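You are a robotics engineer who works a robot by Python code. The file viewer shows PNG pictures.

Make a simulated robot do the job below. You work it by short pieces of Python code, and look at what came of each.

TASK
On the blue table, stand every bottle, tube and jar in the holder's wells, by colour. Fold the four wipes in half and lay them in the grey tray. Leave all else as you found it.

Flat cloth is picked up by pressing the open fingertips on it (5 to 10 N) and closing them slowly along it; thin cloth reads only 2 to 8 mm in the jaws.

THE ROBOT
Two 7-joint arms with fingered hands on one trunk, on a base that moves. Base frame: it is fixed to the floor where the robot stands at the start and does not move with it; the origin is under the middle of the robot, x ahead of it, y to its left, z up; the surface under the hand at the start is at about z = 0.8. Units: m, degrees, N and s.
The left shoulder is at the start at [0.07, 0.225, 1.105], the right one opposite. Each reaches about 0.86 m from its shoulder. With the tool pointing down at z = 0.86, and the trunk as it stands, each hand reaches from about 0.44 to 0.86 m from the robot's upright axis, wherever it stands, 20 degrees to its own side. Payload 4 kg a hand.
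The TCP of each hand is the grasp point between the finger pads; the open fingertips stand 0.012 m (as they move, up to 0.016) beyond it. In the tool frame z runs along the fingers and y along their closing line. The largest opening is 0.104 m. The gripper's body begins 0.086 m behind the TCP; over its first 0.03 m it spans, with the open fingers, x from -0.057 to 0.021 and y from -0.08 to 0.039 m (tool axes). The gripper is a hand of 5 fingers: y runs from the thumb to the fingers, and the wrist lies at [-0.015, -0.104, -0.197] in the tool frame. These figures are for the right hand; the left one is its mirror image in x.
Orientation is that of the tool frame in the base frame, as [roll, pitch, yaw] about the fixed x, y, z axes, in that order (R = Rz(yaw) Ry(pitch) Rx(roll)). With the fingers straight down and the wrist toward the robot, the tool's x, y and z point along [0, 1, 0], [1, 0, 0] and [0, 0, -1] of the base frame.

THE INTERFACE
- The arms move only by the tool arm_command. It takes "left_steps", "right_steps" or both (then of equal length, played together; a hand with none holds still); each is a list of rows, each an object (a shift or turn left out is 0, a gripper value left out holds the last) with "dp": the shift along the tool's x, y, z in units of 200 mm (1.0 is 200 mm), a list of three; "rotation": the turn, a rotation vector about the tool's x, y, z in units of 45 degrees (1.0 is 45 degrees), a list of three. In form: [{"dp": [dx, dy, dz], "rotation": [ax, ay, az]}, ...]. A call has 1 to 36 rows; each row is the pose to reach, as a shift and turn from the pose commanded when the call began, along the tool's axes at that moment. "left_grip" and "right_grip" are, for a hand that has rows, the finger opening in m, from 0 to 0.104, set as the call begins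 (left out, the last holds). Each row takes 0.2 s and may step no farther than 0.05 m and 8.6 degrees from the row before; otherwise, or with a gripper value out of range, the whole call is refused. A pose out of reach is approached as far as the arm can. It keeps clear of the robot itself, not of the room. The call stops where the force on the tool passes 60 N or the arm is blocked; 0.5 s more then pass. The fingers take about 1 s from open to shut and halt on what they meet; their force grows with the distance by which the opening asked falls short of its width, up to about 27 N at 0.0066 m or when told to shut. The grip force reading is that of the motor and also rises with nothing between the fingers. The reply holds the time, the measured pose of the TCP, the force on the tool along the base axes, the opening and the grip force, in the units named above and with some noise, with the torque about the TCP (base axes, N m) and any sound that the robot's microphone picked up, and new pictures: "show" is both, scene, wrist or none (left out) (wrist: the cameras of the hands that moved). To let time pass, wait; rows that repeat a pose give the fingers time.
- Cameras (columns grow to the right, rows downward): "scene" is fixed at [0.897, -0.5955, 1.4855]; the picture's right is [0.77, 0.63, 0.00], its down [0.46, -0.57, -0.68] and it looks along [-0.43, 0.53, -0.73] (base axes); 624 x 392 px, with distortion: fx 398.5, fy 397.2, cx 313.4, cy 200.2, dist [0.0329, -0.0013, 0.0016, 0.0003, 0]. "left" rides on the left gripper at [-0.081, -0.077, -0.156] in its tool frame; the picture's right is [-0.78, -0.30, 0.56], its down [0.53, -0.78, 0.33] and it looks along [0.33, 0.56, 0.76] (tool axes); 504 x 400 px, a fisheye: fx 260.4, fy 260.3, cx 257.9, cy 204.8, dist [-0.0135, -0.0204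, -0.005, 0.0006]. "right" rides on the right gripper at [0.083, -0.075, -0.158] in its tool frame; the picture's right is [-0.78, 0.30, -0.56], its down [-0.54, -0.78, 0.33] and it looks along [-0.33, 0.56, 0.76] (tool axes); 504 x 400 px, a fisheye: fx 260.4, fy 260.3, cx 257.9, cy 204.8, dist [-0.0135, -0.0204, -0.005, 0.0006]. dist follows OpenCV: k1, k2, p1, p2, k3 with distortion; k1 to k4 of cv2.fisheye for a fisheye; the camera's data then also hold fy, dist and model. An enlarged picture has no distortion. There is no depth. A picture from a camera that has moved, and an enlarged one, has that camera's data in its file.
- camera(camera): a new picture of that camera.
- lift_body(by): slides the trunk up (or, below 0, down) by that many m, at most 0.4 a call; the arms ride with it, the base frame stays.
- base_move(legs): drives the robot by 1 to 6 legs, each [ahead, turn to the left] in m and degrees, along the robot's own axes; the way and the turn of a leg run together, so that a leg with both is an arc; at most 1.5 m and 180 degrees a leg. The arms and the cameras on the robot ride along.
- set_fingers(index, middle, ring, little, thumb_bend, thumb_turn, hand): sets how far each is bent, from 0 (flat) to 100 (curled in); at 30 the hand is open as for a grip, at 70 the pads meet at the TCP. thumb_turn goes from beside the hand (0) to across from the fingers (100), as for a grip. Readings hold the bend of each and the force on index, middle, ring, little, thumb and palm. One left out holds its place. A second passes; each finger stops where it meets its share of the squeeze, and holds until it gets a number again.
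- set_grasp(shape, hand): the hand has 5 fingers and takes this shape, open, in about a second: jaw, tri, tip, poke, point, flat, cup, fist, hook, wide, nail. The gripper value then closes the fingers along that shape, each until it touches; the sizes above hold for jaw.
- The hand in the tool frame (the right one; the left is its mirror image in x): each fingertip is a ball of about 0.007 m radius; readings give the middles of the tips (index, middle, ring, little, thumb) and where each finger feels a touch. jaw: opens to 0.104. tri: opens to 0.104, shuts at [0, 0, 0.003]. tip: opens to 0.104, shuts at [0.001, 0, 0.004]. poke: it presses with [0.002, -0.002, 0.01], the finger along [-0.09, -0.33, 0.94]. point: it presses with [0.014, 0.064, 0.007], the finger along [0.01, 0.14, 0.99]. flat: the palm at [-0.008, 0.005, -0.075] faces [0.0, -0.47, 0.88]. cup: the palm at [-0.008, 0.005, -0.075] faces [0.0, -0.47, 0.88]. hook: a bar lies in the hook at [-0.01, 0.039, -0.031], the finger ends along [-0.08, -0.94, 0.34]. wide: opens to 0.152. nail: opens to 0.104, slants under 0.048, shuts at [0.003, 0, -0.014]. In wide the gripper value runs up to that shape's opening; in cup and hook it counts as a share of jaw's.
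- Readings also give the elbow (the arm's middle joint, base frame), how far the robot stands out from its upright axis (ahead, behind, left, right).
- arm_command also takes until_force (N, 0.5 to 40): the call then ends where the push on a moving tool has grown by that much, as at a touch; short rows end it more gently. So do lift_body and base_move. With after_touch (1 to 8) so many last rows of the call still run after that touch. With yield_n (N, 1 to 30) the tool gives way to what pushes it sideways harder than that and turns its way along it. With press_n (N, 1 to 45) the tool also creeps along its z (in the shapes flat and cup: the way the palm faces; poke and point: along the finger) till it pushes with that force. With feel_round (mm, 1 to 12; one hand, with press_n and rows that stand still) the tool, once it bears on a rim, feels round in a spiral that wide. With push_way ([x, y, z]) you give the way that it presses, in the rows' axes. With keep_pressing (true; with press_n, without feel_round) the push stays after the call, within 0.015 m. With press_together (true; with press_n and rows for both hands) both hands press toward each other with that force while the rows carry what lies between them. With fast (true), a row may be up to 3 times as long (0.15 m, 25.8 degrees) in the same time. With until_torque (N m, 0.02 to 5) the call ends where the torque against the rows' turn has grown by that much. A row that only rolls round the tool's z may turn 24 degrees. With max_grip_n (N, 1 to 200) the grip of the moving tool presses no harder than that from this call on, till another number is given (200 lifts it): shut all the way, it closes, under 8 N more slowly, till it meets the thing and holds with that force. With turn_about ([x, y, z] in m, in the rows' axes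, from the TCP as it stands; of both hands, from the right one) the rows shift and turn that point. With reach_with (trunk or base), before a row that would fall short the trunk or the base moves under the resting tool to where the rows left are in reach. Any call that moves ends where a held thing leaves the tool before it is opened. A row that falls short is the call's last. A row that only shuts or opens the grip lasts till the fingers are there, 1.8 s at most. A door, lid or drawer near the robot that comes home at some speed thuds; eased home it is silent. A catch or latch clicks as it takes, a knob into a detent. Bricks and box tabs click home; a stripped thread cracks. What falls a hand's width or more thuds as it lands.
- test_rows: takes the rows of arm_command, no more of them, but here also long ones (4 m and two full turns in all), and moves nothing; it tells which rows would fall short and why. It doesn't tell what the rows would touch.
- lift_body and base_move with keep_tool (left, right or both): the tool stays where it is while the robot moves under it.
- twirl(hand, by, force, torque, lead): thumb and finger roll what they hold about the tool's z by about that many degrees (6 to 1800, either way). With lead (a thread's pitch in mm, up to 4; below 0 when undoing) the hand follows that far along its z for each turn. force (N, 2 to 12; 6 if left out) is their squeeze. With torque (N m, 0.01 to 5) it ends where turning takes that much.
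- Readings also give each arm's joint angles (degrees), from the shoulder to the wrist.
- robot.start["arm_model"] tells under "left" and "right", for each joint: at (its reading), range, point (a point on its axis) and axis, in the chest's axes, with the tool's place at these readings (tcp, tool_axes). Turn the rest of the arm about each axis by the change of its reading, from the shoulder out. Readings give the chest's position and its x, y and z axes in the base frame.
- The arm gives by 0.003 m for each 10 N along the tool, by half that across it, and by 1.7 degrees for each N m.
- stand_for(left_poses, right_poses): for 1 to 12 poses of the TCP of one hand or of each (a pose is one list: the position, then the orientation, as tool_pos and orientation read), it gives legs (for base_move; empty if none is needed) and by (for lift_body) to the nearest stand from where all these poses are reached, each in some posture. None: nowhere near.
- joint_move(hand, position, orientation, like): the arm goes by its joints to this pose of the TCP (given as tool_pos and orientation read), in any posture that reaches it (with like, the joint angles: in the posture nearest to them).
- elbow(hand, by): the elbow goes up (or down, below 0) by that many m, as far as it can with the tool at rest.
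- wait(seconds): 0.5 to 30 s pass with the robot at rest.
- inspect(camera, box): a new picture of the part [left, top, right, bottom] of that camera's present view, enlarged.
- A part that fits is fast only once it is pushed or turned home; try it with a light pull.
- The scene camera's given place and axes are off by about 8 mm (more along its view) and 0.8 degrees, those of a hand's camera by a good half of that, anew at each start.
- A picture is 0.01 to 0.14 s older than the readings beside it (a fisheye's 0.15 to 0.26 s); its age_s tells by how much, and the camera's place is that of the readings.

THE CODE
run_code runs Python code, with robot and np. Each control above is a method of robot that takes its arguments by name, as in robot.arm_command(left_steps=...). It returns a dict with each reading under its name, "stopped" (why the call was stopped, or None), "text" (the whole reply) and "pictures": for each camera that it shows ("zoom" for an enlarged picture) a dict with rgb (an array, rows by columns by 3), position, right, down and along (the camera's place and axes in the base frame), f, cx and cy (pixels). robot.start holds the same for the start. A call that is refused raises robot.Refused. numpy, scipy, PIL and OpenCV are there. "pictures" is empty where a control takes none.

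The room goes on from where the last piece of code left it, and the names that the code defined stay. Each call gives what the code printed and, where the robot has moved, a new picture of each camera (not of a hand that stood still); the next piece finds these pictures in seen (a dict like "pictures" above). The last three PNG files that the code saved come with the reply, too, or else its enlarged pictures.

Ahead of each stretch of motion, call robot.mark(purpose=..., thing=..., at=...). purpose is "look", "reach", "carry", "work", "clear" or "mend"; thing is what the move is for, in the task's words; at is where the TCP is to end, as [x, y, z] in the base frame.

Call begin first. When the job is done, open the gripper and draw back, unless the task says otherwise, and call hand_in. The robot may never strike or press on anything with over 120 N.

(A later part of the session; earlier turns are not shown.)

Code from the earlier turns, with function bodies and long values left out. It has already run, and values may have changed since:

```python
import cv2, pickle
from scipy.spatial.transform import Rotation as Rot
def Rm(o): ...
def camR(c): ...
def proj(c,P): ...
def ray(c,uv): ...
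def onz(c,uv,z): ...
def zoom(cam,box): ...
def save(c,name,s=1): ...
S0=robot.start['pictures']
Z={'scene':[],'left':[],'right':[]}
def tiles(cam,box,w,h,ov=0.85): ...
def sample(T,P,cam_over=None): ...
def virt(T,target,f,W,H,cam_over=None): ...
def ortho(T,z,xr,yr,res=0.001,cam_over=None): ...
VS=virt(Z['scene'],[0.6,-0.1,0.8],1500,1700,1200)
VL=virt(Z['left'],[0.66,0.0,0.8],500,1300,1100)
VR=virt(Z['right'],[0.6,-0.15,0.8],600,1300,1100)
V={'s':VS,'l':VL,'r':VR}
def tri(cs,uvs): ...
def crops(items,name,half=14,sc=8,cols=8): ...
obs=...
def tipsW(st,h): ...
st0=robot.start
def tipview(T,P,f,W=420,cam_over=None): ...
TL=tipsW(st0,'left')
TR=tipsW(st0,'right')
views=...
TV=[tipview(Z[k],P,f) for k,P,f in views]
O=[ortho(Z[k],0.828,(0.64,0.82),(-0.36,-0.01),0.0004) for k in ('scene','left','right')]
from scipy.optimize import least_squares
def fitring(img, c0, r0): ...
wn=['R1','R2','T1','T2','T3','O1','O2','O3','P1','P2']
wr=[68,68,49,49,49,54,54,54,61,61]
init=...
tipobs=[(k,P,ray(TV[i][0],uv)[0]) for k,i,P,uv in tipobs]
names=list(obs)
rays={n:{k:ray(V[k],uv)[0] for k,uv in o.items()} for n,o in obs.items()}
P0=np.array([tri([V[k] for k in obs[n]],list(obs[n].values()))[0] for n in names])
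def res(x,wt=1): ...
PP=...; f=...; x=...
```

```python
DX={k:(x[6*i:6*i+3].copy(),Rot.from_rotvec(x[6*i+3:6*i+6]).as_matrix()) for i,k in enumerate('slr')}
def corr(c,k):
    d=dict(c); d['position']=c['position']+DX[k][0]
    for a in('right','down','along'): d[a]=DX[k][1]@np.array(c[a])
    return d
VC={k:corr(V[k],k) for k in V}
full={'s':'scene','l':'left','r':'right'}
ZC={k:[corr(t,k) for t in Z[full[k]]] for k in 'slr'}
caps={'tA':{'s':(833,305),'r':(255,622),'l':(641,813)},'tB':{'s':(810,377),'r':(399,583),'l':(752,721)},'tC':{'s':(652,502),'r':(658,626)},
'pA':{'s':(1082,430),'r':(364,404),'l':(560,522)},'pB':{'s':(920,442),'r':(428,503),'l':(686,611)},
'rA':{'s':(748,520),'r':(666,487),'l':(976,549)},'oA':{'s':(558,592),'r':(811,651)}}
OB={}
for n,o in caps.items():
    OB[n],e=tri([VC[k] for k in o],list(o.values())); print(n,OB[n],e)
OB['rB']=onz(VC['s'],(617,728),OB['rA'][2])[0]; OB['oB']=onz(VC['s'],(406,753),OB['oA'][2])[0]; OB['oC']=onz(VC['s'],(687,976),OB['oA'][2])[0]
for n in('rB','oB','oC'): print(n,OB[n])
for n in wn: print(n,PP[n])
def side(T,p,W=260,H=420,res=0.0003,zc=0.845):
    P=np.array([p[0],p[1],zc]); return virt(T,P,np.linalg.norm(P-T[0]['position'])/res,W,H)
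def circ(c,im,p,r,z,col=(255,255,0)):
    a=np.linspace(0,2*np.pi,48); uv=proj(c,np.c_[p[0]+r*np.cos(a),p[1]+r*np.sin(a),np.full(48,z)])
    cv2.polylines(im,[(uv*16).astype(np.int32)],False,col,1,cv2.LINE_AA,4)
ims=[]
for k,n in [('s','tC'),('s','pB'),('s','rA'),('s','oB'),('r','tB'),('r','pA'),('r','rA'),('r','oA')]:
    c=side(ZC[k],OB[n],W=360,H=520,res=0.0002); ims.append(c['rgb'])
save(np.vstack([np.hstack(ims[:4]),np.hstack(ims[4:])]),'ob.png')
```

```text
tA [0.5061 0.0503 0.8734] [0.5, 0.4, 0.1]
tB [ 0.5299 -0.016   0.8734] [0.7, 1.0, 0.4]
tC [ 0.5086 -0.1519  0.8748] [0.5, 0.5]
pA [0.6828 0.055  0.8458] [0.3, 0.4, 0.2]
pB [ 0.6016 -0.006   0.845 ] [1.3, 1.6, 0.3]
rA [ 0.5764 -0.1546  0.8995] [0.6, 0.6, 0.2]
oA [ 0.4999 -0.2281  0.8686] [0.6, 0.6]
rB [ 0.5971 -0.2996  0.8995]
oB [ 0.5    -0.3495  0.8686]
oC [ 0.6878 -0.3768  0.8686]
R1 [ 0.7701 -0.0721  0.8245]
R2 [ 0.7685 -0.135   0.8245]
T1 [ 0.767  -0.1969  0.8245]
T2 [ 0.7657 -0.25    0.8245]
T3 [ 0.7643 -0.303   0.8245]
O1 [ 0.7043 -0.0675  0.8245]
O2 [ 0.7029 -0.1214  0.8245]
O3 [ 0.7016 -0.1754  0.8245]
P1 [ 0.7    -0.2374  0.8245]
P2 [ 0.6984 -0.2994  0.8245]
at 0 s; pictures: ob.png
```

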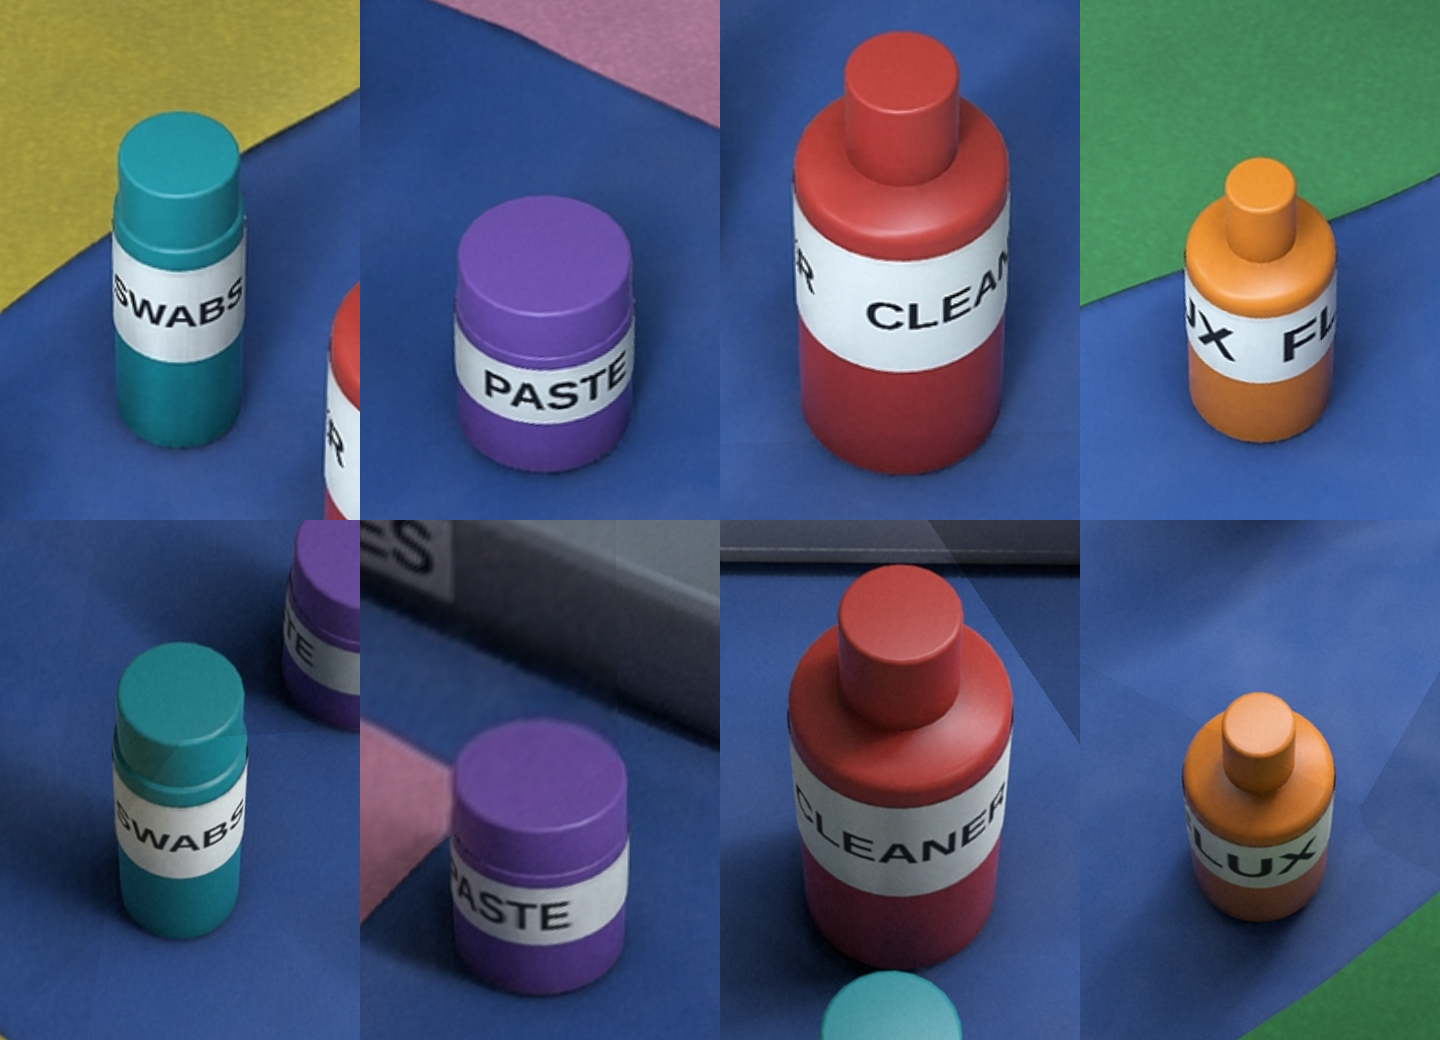

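```python
def grid(im,xr,yr,res,step=0.05):
    im=im.copy()
    for X in np.arange(np.ceil(xr[0]/step)*step,xr[1],step):
        v=int(round((xr[1]-X)/res)); cv2.line(im,(0,v),(12,v),(255,255,0),1); cv2.putText(im,'%.2f'%X,(14,v+4),0,0.4,(255,255,0),1)
        for Y in np.arange(np.ceil(yr[0]/step)*step,yr[1],step):
            u=int(round((yr[1]-Y)/res)); cv2.drawMarker(im,(u,v),(255,255,0),cv2.MARKER_CROSS,5,1)
    for Y in np.arange(np.ceil(yr[0]/step)*step,yr[1],step):
        u=int(round((yr[1]-Y)/res)); cv2.putText(im,'%.2f'%Y,(u-16,12),0,0.4,(255,255,0),1)
    return im
xr,yr=(0.18,1.0),(-0.55,0.45)
save(grid(ortho(ZC['s'],0.801,xr,yr,0.0008),xr,yr,0.0008),'top.png')
for n,o in {'trNR':{'s':(1193,497),'l':(558,423),'r':(421,335)},'trFR':{'s':(1443,603),'l':(524,287),'r':(458,221)},'trFL':{'s':(1566,336),'r':(161,214)},'trNL':{'s':(1350,262),'r':(76,324)}}.items():
    print(n,*tri([VC[k] for k in o],list(o.values())))
a=virt(ZC['s'],[0.85,0.22,0.82],3000,900,800); b=virt(ZC['r'],[0.85,0.22,0.82],1800,900,800)
save(np.hstack([a['rgb'],b['rgb']]),'tray.png'); TA,TB=a,b
save(S0['scene'],'s0.png',2)
```

```text
trNR [0.7633 0.038  0.8412] [2.4, 1.8, 3.9]
trFR [0.9146 0.0364 0.8389] [1.2, 1.0, 0.9]
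trFL [0.918  0.3074 0.8395] [0.2, 0.2]
trNL [0.7694 0.3099 0.8387] [1.0, 1.0]
at 0 s; pictures: top.png, tray.png, s0.png
```

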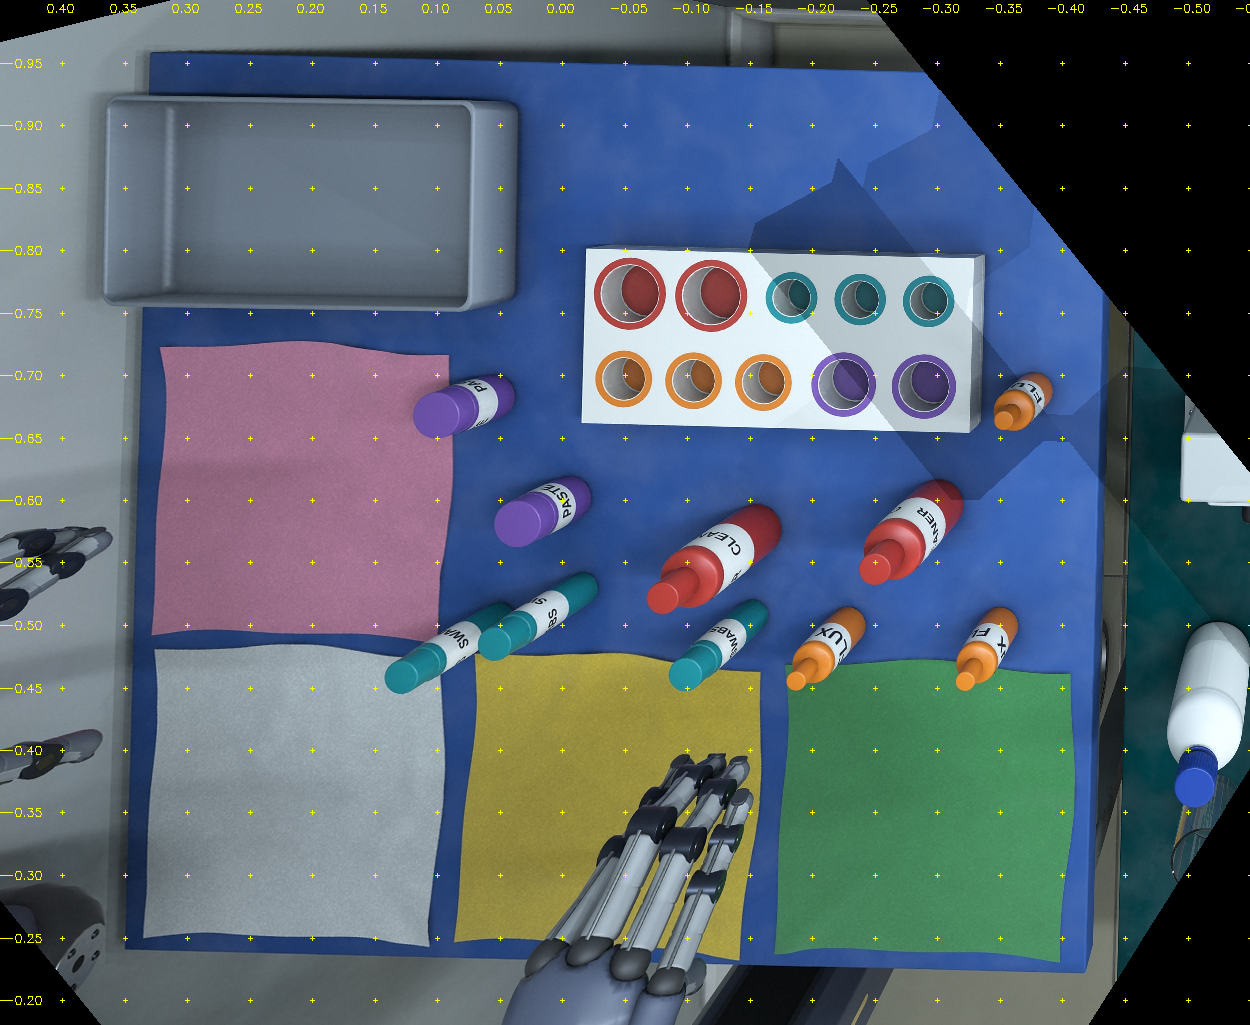

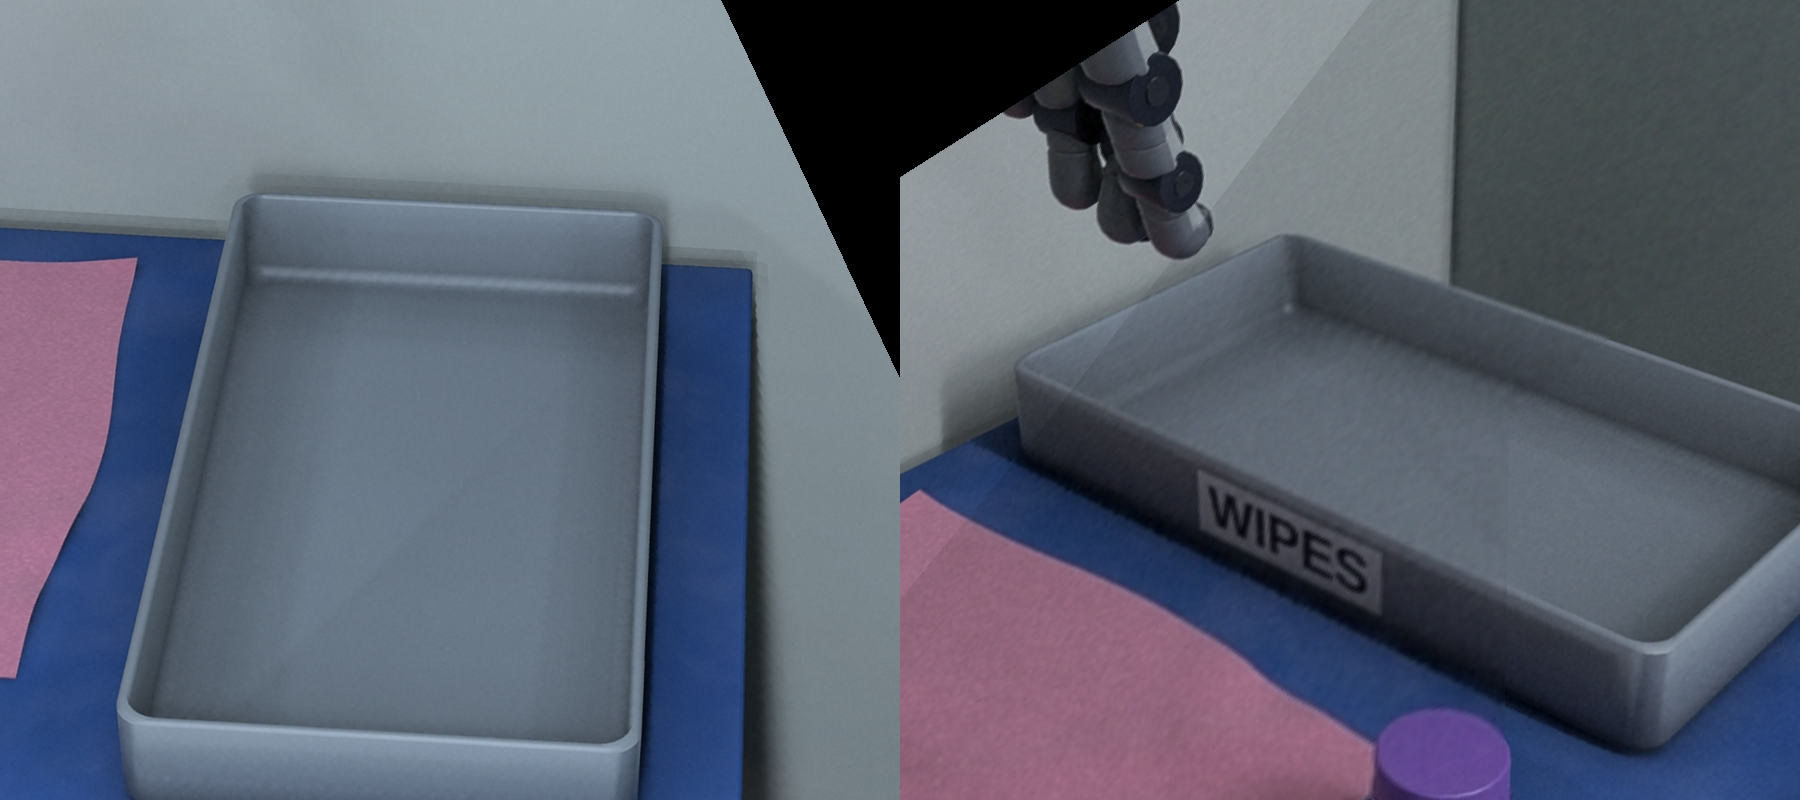

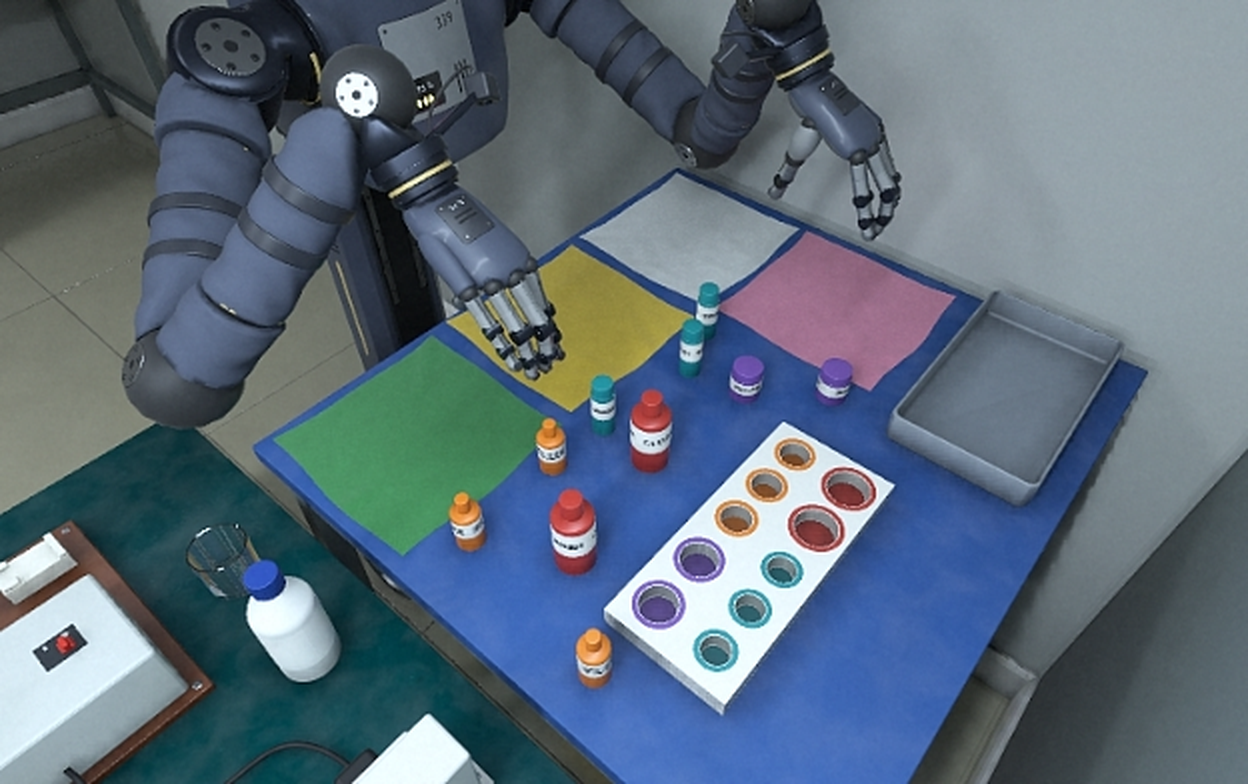

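```python
SC=corr(S0['scene'],'s')
# wall corner (vertical line) from two cameras
d1=ray(SC,[(1045/2,678/2),(1240/2,478/2)]); d2=ray(TB,[(553,20),(550,280)])
print(d1[:,:2]/np.linalg.norm(d1[:,:2],axis=1)[:,None], d2[:,:2]/np.linalg.norm(d2[:,:2],axis=1)[:,None])
for a in d1:
    for b in d2:
        t=np.linalg.solve(np.c_[a[:2],-b[:2]],TB['position'][:2]-SC['position'][:2]); print('corner',SC['position'][:2]+t[0]*a[:2])
# white bottle
RC=corr(S0['right'],'r')
print('bottle cap',tri([SC,RC],[(131,287),(361,348)]))
print('bottle base',onz(SC,(153,326),0.8),'glass',onz(SC,(114,288),0.8),onz(SC,(108,272),0.87))
AM=robot.start['arm_model']
def fk(h,q,allp=False):
    m=AM[h]; T=np.eye(4); pts=[]
    for i in range(7):
        a=np.array(m['axis'][i]); a=a/np.linalg.norm(a); p=np.array(m['point'][i])
        pts.append((T@np.r_[p,1])[:3])
        R=Rot.from_rotvec(a*np.radians(q[i]-m['at'][i])).as_matrix(); E=np.eye(4); E[:3,:3]=R; E[:3,3]=p-R@p; T=T@E
    P=(T@np.r_[m['tcp'],1])[:3]; R=T[:3,:3]@np.array(m['tool_axes']).T
    return (P,R,np.array(pts)) if allp else (P,R)
for h in('left','right'):
    P,R,pts=fk(h,st0[h+'_joint angles'],True); print(P,R.round(3).tolist()); print(np.linalg.norm(pts[3]-pts[1]),np.linalg.norm(pts[5]-pts[3]))
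    print(np.linalg.norm(fk(h,[0,0,0,2,0,0,0],True)[2][5]-pts[1]), fk(h,[0,0,0,0,0,0,0],True))
```

```text
[[0.1984 0.9801]
 [0.209  0.9779]] [[0.8147 0.5798]
 [0.8163 0.5776]]
corner [1.0952 0.3519]
corner [1.0945 0.3486]
corner [1.108 0.361]
corner [1.1073 0.3576]
bottle cap (array([ 0.4496, -0.5182,  0.9021]), [0.2, 0.2])
bottle base [[ 0.4716 -0.5258  0.8   ]] glass [[ 0.3472 -0.5256  0.8   ]] [[ 0.3662 -0.5214  0.87  ]]
[ 0.5983  0.1208 -0.117 ] [[-0.0, 1.0, 0.0], [1.0, 0.0, 0.001], [0.001, 0.0, -1.0]]
0.3306495899843097 0.3106990200511502
0.6407046609184432 (array([ 0.0345,  0.21  , -0.8603]), array([[ 0.0001,  0.7987, -0.6018],
       [ 1.    , -0.0002, -0.    ],
       [-0.0001, -0.6018, -0.7987]]), array([[ 0.0698,  0.1551,  0.0001],
       [ 0.0698,  0.2251,  0.0001],
       [ 0.0698,  0.225 , -0.0989],
       [ 0.0898,  0.2251, -0.3299],
       [ 0.0698,  0.225 , -0.4292],
       [ 0.0698,  0.225 , -0.64  ],
       [ 0.0698,  0.225 , -0.695 ]]))
[ 0.4655 -0.238  -0.114 ] [[0.002, 1.0, -0.001], [1.0, -0.002, 0.0], [0.0, -0.001, -1.0]]
0.33060866407220296 0.3106651889190106
0.6406195759347167 (array([ 0.0346, -0.2101, -0.8604]), array([[-0.    ,  0.7987, -0.6017],
       [ 1.    , -0.    , -0.0001],
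       [-0.0001, -0.6017, -0.7987]]), array([[ 0.0698, -0.1549,  0.0001],
       [ 0.0698, -0.2249,  0.0001],
       [ 0.0698, -0.2249, -0.0989],
       [ 0.0898, -0.225 , -0.3299],
       [ 0.0698, -0.225 , -0.4292],
       [ 0.0699, -0.225 , -0.6399],
       [ 0.0699, -0.225 , -0.695 ]]))
at 0 s; pictures: none, as the robot has not moved
```

```python
DIM={'t':dict(r=0.013,rc=0.0117,top=0.8738,sh=0.859),'p':dict(r=0.018,rc=0.017,top=0.8453,sh=0.833),'r':dict(r=0.021,rc=0.011,top=0.8995,sh=0.872),'o':dict(r=0.015,rc=0.0068,top=0.8686,sh=0.848)}
def overlay(T,p,k,dz=0,W=280,H=480,res=0.00022,well=None):
    c=side(T,p,W=W,H=H,res=res,zc=0.842+dz); im=c['rgb'].copy(); d=DIM[k]
    circ(c,im,p,d['r'],0.802+dz); circ(c,im,p,d['r'],d['sh']+dz); circ(c,im,p,d['rc'],d['top']+dz)
    return im
ims=[overlay(ZC['s'],OB[n],n[0]) for n in OB]+[overlay(ZC['r'],OB[n],n[0]) for n in('oA','rB')]
print(list(OB))
save(np.vstack([np.hstack(ims[:6]),np.hstack(ims[6:])]),'ob.png')
ims=[]
for k in 'sr':
  for n in('O1','R1','T1','P1'):
    p=PP[n]; ims.append(ortho(ZC[k],0.8245,(p[0]-0.03,p[0]+0.03),(p[1]-0.03,p[1]+0.03),0.00015)[:400,:400])
save(np.vstack([np.hstack(ims[:4]),np.hstack(ims[4:])]),'w.png')
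```

```text
['tA', 'tB', 'tC', 'pA', 'pB', 'rA', 'oA', 'rB', 'oB', 'oC']
at 0 s; pictures: ob.png, w.png
```

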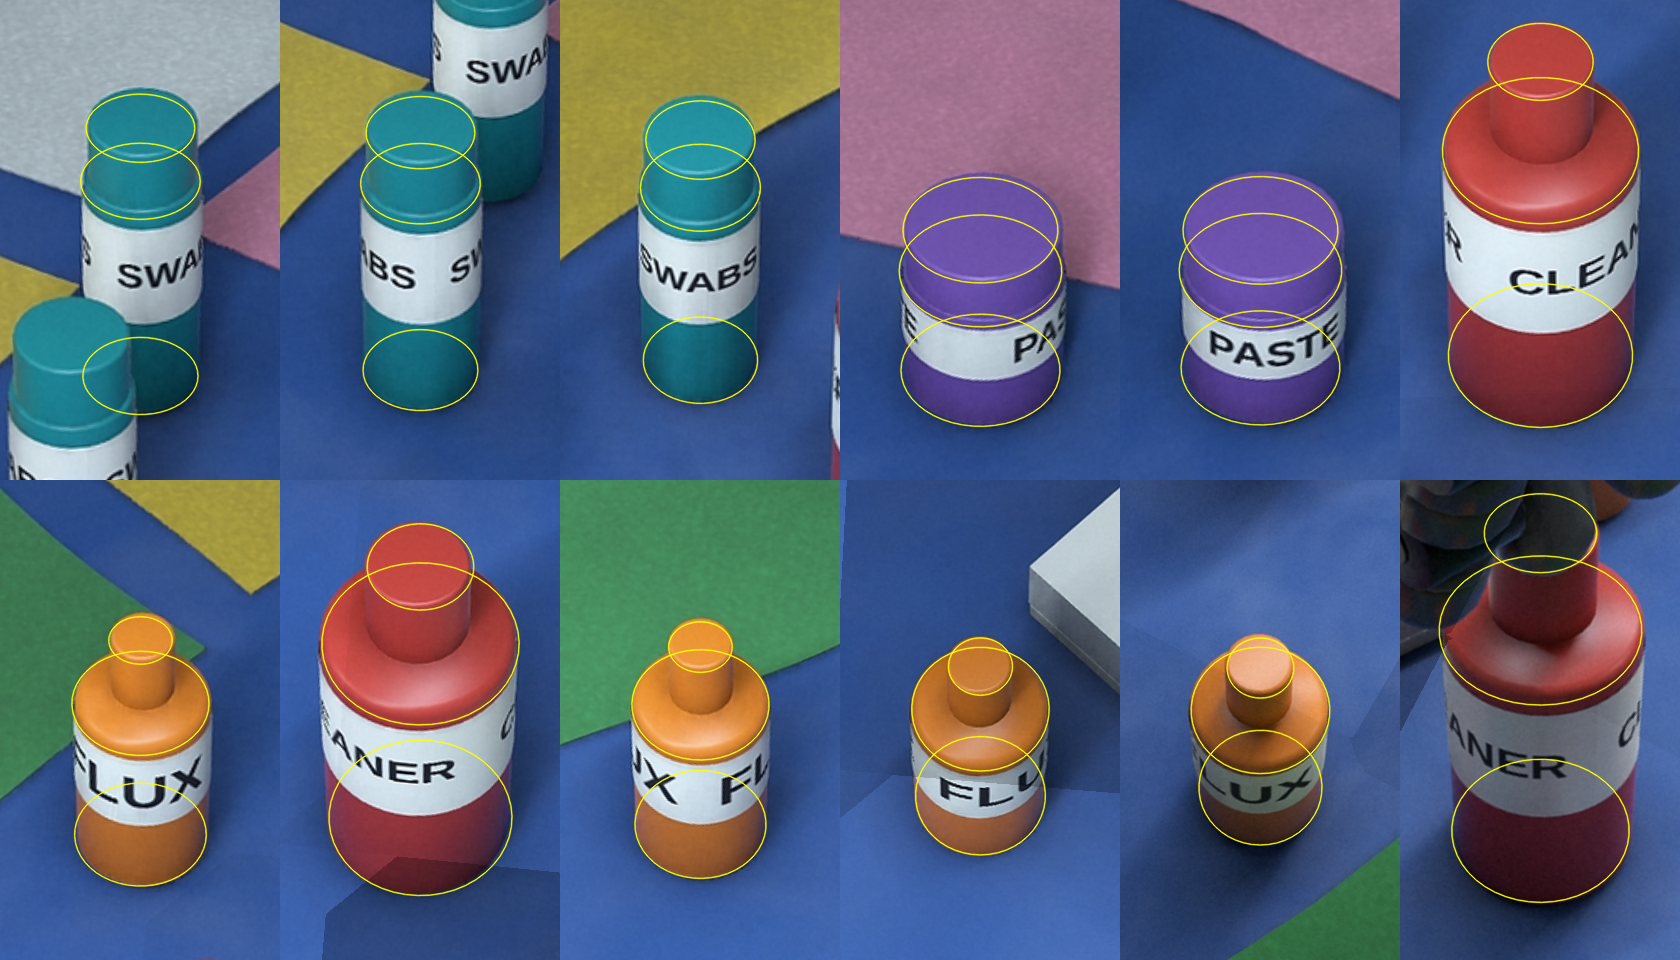

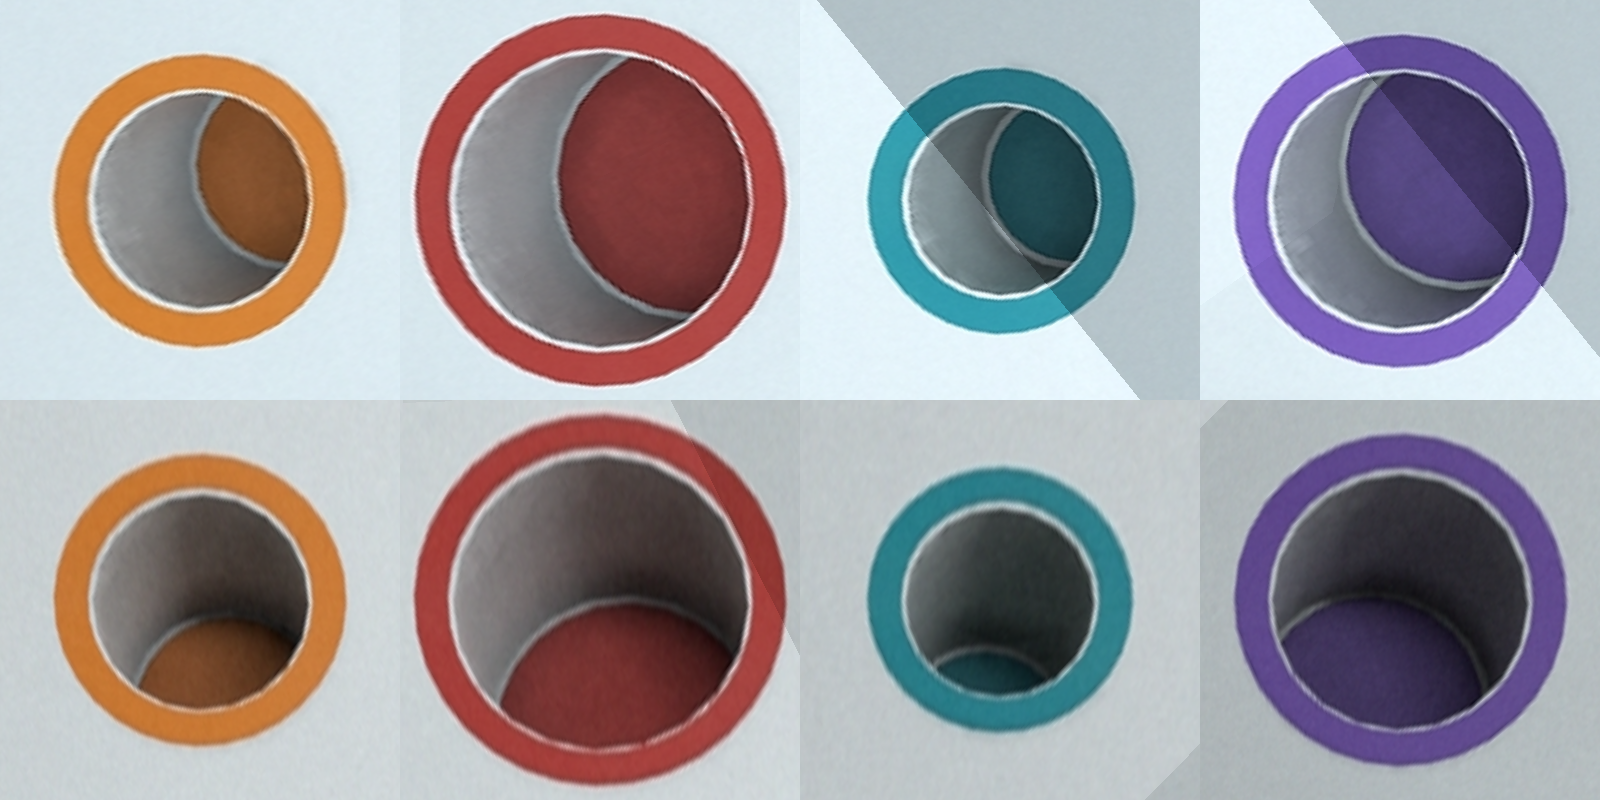

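```python
from scipy.spatial.transform import Slerp
R0=np.array([[0,1,0],[1,0,0],[0,0,-1.]])
def RR(yaw=0,pitch=0,roll=0):
    # yaw about vertical (left +), pitch: fingers tilt away from robot (+), roll: hand top leans to robot's right (+)
    return Rot.from_euler('z',yaw,degrees=True).as_matrix()@Rot.from_euler('y',-pitch,degrees=True).as_matrix()@Rot.from_euler('x',roll,degrees=True).as_matrix()@R0
ST=dict(st0)
CMD={h:(np.array(st0[h+'_tool_pos'],float),Rm(st0[h+'_orientation'])) for h in('left','right')}
def meas(h): return np.array(ST[h+'_tool_pos'],float),Rm(ST[h+'_orientation'])
def upd(r):
    ST.update({k:v for k,v in r.items() if k not in('pictures',)}); return r
def dense(h,wps,blend=0.03,start=None):
    p0,Ra=start or CMD[h]; P=[p0]; Rs=[Ra]
    for w in wps:
        if isinstance(w,tuple) and len(w)==2: P.append(np.array(w[0],float)); Rs.append(w[1])
        else: P.append(np.array(w,float)); Rs.append(Rs[-1])
    P=np.array(P); Q=Rot.from_matrix(np.array(Rs))
    L=np.array([max(np.linalg.norm(P[i+1]-P[i]),(Q[i].inv()*Q[i+1]).magnitude()*0.33,1e-5) for i in range(len(P)-1)])
    s=np.r_[0,np.cumsum(L)]; n=max(int(s[-1]/0.001),10); u=np.linspace(0,s[-1],n)
    X=np.c_[[np.interp(u,s,P[:,i]) for i in range(3)]].T; rv=(Q[0].inv()*Slerp(s,Q)(np.clip(u,0,s[-1]))).as_rotvec()
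    Y=np.c_[X,rv]; k=min(int(blend/2/(s[-1]/n)),n-2)
    if k>0 and len(P)>2:
        Yp=np.r_[2*Y[0]-Y[k:0:-1],Y,2*Y[-1]-Y[-2:-k-2:-1]]; Y=np.c_[[np.convolve(Yp[:,i],np.ones(2*k+1)/(2*k+1),'valid') for i in range(6)]].T
    return u,Y
def prof(n,ra=2.0,rb=2.5):
    t=np.arange(n)+0.5; v=np.minimum(1,np.minimum(t/ra,(n-t)/rb)); return np.cumsum(v)/v.sum()
def rows_from(h,Y,start=None):
    p0,Ra=start or CMD[h]
    return [{'dp':(Ra.T@(y[:3]-p0)/0.2).tolist(),'rotation':(np.degrees(y[3:])/45).tolist()} for y in Y]
def plan(paths,v=0.04,blend=0.04,hold0=0,hold1=0,n=None):
    D={h:dense(h,w,blend) for h,w in paths.items()}; Lm=max(u[-1] for u,Y in D.values())
    if n is None:
        n=1
        while np.diff(np.r_[0,prof(n)]).max()*Lm>v: n+=1
    fr=np.r_[np.zeros(hold0),prof(n),np.ones(hold1)]
    return {h:np.c_[[np.interp(fr*u[-1],u,Y[:,i]) for i in range(6)]].T for h,(u,Y) in D.items()}
def brief(h):
    p,R=meas(h); pc,Rc=CMD[h]
    print(h,'p',p,'err mm',((p-pc)*1000).round(1),'rot err',np.degrees(Rot.from_matrix(R@Rc.T).as_rotvec()).round(2),'F',ST[h+'_contact_force'],'open',ST[h+'_opening'],'gf',ST[h+'_gripper_force'],'ff',ST[h+'_finger forces'],'elbow',ST[h+'_elbow'])
def send(Ys,quiet=False,**kw):
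    a={h+'_steps':rows_from(h,Y) for h,Y in Ys.items()}
    r=upd(robot.arm_command(**a,**kw))
    for h,Y in Ys.items():
        CMD[h]=(Y[-1,:3].copy(),CMD[h][1]@Rot.from_rotvec(Y[-1,3:]).as_matrix())
        if not quiet: brief(h)
    if r['stopped']: print('STOPPED',r['stopped'])
    ex=[l for l in r['text'].split('\n') if not l.startswith(('left_','right_','time','trunk','robot x','stands','chest'))]
    if ex: print('  >>',ex)
    return r
def go(paths,v=0.04,blend=0.04,hold0=0,hold1=0,n=None,**kw): return send(plan(paths,v,blend,hold0,hold1,n),**kw)
def test(paths):
    Ys={}
    for h,wps in paths.items():
        Ys[h]=np.array([np.r_[w[0],Rot.from_matrix(CMD[h][1].T@w[1]).as_rotvec()] for w in wps])
    r=robot.test_rows(**{h+'_steps':rows_from(h,Y) for h,Y in Ys.items()}); return r
def W(x,y,z,yaw=0,pitch=0,roll=0): return (np.array([x,y,z],float),RR(yaw,pitch,roll))
r=test({'right':[W(.5,-.228,.9),W(.5,-.228,.84),W(.5,-.228,.93),W(.704,-.067,.93),W(.704,-.067,.84),W(.5,-.35,.93),W(.5,-.35,.84),W(.77,-.072,.98),W(.77,-.072,.865),W(.764,-.303,.95),W(.764,-.303,.865)]})
print(r)
```

```text
{'stopped': None, 'text': 'every row is in reach\nright fingertips at the last pose, as now bent (base frame): [[0.822, -0.297, 0.862], [0.823, -0.314, 0.861], [0.823, -0.331, 0.865], [0.821, -0.346, 0.884], [0.705, -0.303, 0.863]]', 'every row is in reach': '', 'right fingertips at the last pose, as now bent (base frame)': [[0.822, -0.297, 0.862], [0.823, -0.314, 0.861], [0.823, -0.331, 0.865], [0.821, -0.346, 0.884], [0.705, -0.303, 0.863]], 'pictures': {}}
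at 0 s; pictures: scene
```

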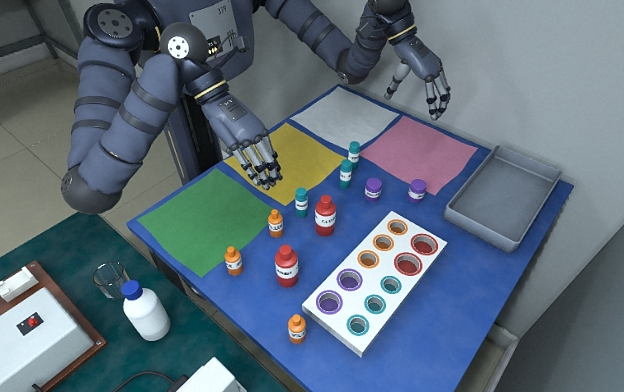

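```python
def chest(): return np.array(ST['chest position'],float),np.array(ST['chest axes'],float).T
def jac(h,q):
    P,R,pts=fk(h,q,True); J=np.zeros((6,7))
    for i in range(7):
        d=np.array(q,float); d[i]+=0.01; P2,R2=fk(h,d)
        J[:3,i]=(P2-P)/np.radians(0.01); J[3:,i]=Rot.from_matrix(R2@R.T).as_rotvec()/np.radians(0.01)
    return P,R,J
def ik(h,q,p,R,ch=None,it=30):
    cp,cR=ch or chest(); pt=cR.T@(p-cp); Rt=cR.T@R; q=np.array(q,float); rg=np.array(AM[h]['range'])
    for _ in range(it):
        P,Rc,J=jac(h,q); e=np.r_[pt-P,Rot.from_matrix(Rt@Rc.T).as_rotvec()]
        if np.abs(e).max()<2e-4: break
        free=np.ones(7,bool)
        for k in range(4):
            Jf=J*free; dq=np.degrees(Jf.T@np.linalg.solve(Jf@Jf.T+1e-4*np.eye(6),e))
            bad=((q>=rg[:,1]-1e-6)&(dq>0))|((q<=rg[:,0]+1e-6)&(dq<0))
            if not (bad&free).any(): break
            free&=~bad
        dq*=min(1,8/max(np.abs(dq).max(),1e-9)); q=np.clip(q+dq,rg[:,0],rg[:,1])
    pts=fk(h,q,True)[2]@cR.T+cp
    return q,np.abs(e).max(),pts
def sim(h,wps,ch=None,q=None,start=None):
    q=ST[h+'_joint angles'] if q is None else q; cur=start or CMD[h]
    for w in wps:
        u,Y=dense(h,[w],start=cur); em=0
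        for y in list(Y[30::30])+[Y[-1]]:
            q,e,pts=ik(h,q,y[:3],cur[1]@Rot.from_rotvec(y[3:]).as_matrix(),ch); em=max(em,e)
        cur=w; print(w[0],'q',q.round(0),'e %.3f'%em,'elbow',pts[3].round(3),'wrist',pts[5].round(3))
    return q
sim('right',[W(.5,-.228,.84),W(.704,-.067,.84),W(.5,-.35,.84),W(.703,-.121,.84),W(.688,-.377,.84),W(.77,-.072,.865),W(.53,-.016,.86),W(.683,.055,.84),W(.506,.05,.86)])
```

```text
[ 0.5   -0.228  0.84 ] q [ 30.  45. -31. 125.  33. -91.  44.] e 0.000 elbow [ 0.206 -0.452  0.907] wrist [ 0.396 -0.243  1.037]
[ 0.704 -0.067  0.84 ] q [ 59.   8. -45.  68.  22. -80.  37.] e 0.000 elbow [ 0.36  -0.259  0.95 ] wrist [ 0.6   -0.082  1.037]
[ 0.5  -0.35  0.84] q [ 18.  63. -16. 119.  49. -74.  34.] e 0.000 elbow [ 0.135 -0.518  0.966] wrist [ 0.396 -0.365  1.037]
[ 0.703 -0.121  0.84 ] q [ 58.  15. -43.  72.  25. -79.  34.] e 0.000 elbow [ 0.35  -0.297  0.944] wrist [ 0.599 -0.136  1.037]
[ 0.688 -0.377  0.84 ] q [ 52.  40. -31.  71.  45. -71.  10.] e 0.000 elbow [ 0.285 -0.428  0.958] wrist [ 0.584 -0.392  1.037]
[ 0.77  -0.072  0.865] q [ 71.   1. -44.  41.  25. -69.  29.] e 0.000 elbow [ 0.387 -0.216  1.013] wrist [ 0.666 -0.087  1.062]
[ 0.53  -0.016  0.86 ] q [  48.   11.  -51.  108.   16. -106.   55.] e 0.000 elbow [ 0.321 -0.275  0.896] wrist [ 0.426 -0.031  1.057]
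[0.683 0.055 0.84 ] q [ 63.  -6. -51.  59.  17. -80.  47.] e 0.000 elbow [ 0.366 -0.175  0.967] wrist [0.579 0.04  1.037]
[0.506 0.05  0.86 ] q [  49.    2.  -56.  104.   12. -109.   59.] e 0.000 elbow [ 0.327 -0.221  0.897] wrist [0.402 0.035 1.057]
at 0 s; pictures: none, as the robot has not moved
```

```python
CAMFIX={}
for k in 'lr':
    Rc=camR(S0[full[k]]); CAMFIX[k]=(Rc@DX[k][0],Rc@DX[k][1]@Rc.T)
def fix(c,k):
    if k=='s': return corr(c,'s')
    Rc=camR(c); d=dict(c); d['position']=c['position']+Rc.T@CAMFIX[k][0]; M=(Rc.T@CAMFIX[k][1]).T
    d['right'],d['down'],d['along']=M; return d
GZ={'o':0.8415,'r':0.865,'t':0.853,'p':0.8415}
def tcp_for(p,k,yaw=0,z=None):
    R=RR(yaw); r=DIM[k]['r']+0.007; off=np.array([-0.0025,(r-np.sqrt(r*r-0.0085**2))/2,0])
    t=np.array([p[0],p[1],GZ[k] if z is None else z])-R@off; return t,R
t,R=tcp_for(OB['oA'],'o')
robot.mark(purpose='reach',thing='orange bottle',at=t.tolist())
r=go({'right':[(t+[0,0,0.06],R),(t,R)]},v=0.035,right_grip=0.056)
print(r['text'])
def look(k,P,half=0.06):
    c=robot.camera(camera=full[k])['pictures'][full[k]]; cc=fix(c,k); uv=proj(cc,P)[0]
    f=c['f']; hw=max(half*f/np.linalg.norm(np.array(P)-cc['position']),20); Wd,Hd=c['rgb'].shape[1],c['rgb'].shape[0]
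    box=[max(0,uv[0]-hw),max(0,uv[1]-hw),min(Wd,uv[0]+hw),min(Hd,uv[1]+hw)]
    raw=tiles(full[k],box,104 if k=='s' else 84,65 if k=='s' else 84)
    return [fix(t,k) for t in raw],raw
Ts={k:look(k,[*OB['oA'][:2],0.84])[0] for k in 'sr'}
def tipdraw(c,im,h):
    for p in tipsW(ST,h):
        u,v=proj(c,p)[0]; r=0.007*c['f']/np.dot(p-c['position'],c['along']); cv2.circle(im,(int(u*16),int(v*16)),int(r*16),(0,255,255),1,cv2.LINE_AA,4)
def ov(T,p,k,dz=0,h='right',Wd=600,Hd=600,res=0.0002,well=None):
    c=side(T,p,W=Wd,H=Hd,res=res,zc=0.835+dz); im=c['rgb'].copy(); d=DIM[k]
    circ(c,im,p,d['r'],0.802+dz); circ(c,im,p,d['r'],d['sh']+dz); circ(c,im,p,d['rc'],d['top']+dz); tipdraw(c,im,h)
    if well is not None: circ(c,im,well,d['r']+0.0068,0.8245,(0,255,0))
    return im
save(np.hstack([ov(Ts[k],OB['oA'],'o') for k in 'sr']),'g.png')
```

```text
right p [ 0.4995 -0.2256  0.8414] err mm [ 0.4 -0.  -0.1] rot err [ 0.   0.1 -0.1] F [1.0, 1.7, 1.0] open 0.0554 gf 0.0 ff [0.0, 0.1, 0.1, 0.0, 0.0, 0.0] elbow [0.213, -0.468, 0.933]
  >> ["right joints allow a turn about the tool's z of: [110.0, -220.0]"]
time: 1.8
left_tool_pos: [0.5989, 0.1204, 0.9875]
left_orientation: [180.0, 0.0, 90.0]
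left_contact_force: [-0.4, 0.2, -0.1]
left_wrist_torque: [-0.04, -0.13, -0.07]
left_opening: 0.1036
left_gripper_force: 0.1
left_shape: jaw
left_bend: [30.0, 30.0, 30.0, 30.0, 30.0, 97.0]
left_finger forces: [0.0, 0.1, 0.0, 0.1, 0.1, 0.1]
left_fingertips: [[-0.0062, 0.058, 0.0033], [0.0112, 0.0589, 0.0046], [0.0276, 0.0607, 0.0001], [0.0427, 0.0569, -0.0185], [0.0005, -0.0589, 0.0025]]
left_joint angles: [56.0, 6.9, -22.5, 100.3, 14.6, -114.9, 25.8]
left_elbow: [0.353, 0.257, 0.937]
right_tool_pos: [0.4995, -0.2256, 0.8414]
right_orientation: [-179.9, 0.0, 89.9]
right_contact_force: [1.0, 1.7, 1.0]
right_wrist_torque: [-0.42, 0.1, -0.02]
right_opening: 0.0554
right_gripper_force: 0.0
right_shape: jaw
right_bend: [48.0, 48.0, 48.0, 49.0, 50.0, 100.0]
right_finger forces: [0.0, 0.1, 0.1, 0.0, 0.0, 0.0]
right_fingertips: [[0.0058, 0.0347, 0.0033], [-0.0112, 0.0347, 0.0037], [-0.0265, 0.0356, 0.0004], [-0.0436, 0.037, -0.0132], [-0.0008, -0.0357, 0.0028]]
right_joint angles: [35.5, 49.5, -37.7, 124.9, 35.9, -88.6, 49.6]
right_elbow: [0.213, -0.468, 0.933]
right joints allow a turn about the tool's z of: [110.0, -220.0]
trunk travel left (down, up): [-0.6, 0.34]
robot x, y, heading: [-0.0001, 0.0007, -0.2]
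stands out: [0.68, 0.27, 0.32, 0.55]
chest position: [0.0002, -0.0001, 1.1051]
chest axes: [[1.0, 0.0, -0.0002], [0.0, 1.0, 0.0001], [0.0002, -0.0001, 1.0]]
at 2 s; pictures: scene, right, g.png
```

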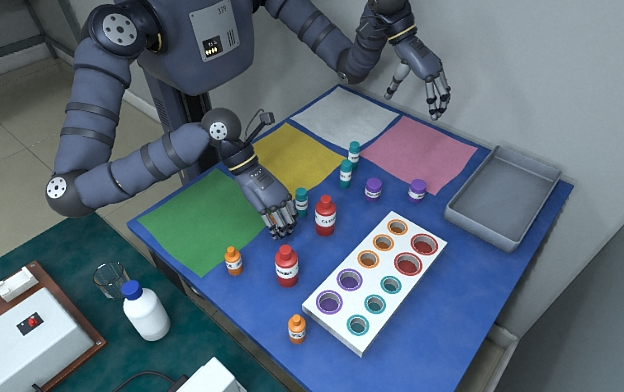

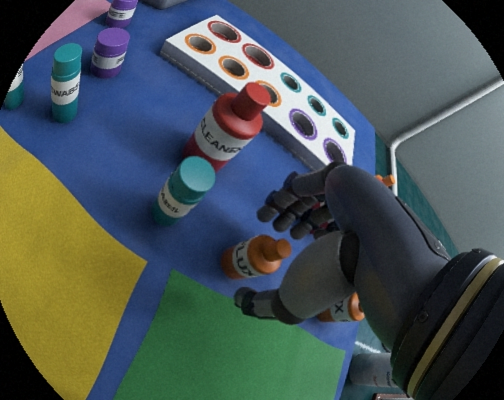

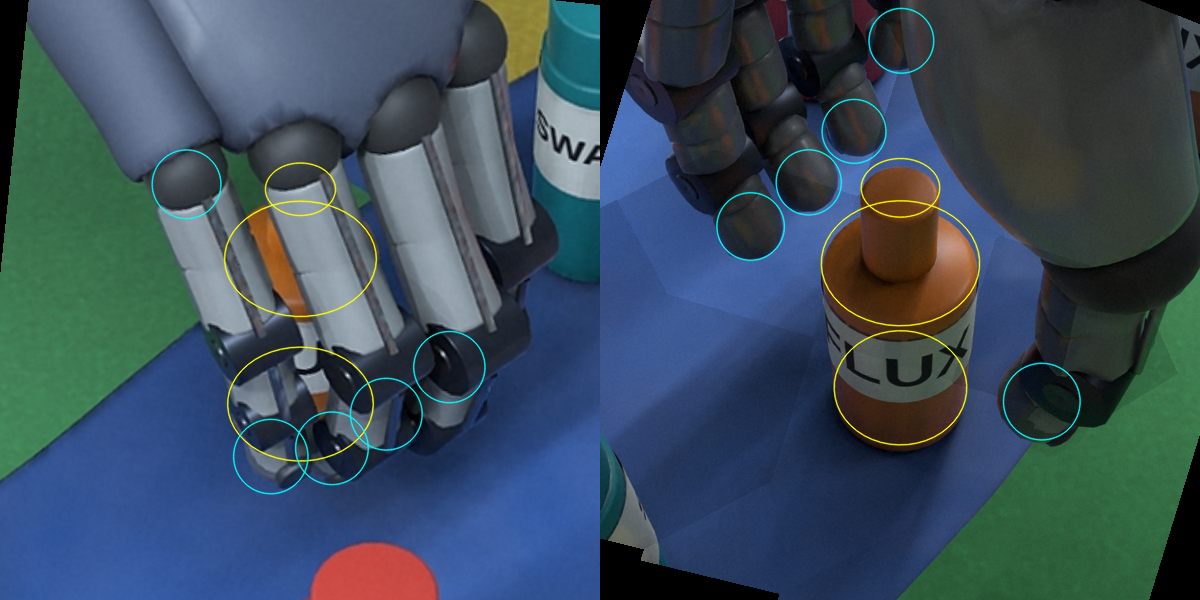

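```python
raw1=tiles('right',[0,0,400,330],84,84); T1=[fix(t,'r') for t in raw1]
def corner_auto(T,P,res=0.00015,half=60):
    return ortho(T,P[2],(P[0]-half*res,P[0]+half*res-1e-9),(P[1]-half*res,P[1]+half*res-1e-9),res)
o=ortho(T1,0.8245,(0.64,0.82),(-0.36,-0.01),0.0004)
ims=[]
for T in (ZC['s'],ZC['r'],T1):
    row=[]
    for n in ['yelFR','grnFL','yelFL','pinkFR','pinkNR','hA','hB','hC']:
        im=corner_auto(T,PP[n],0.0001,80)[:160,:160].copy(); cv2.drawMarker(im,(80,80),(255,0,0),cv2.MARKER_CROSS,12,1); row.append(im)
    ims.append(np.hstack(row))
save(np.vstack(ims),'c.png'); save(o,'o.png')
save(np.hstack([overlay(T1,OB[n],n[0],W=330) for n in('tC','rA','tB','pB','oA')]),'ob.png')
```

```text
at 2 s; pictures: c.png, o.png, ob.png
```

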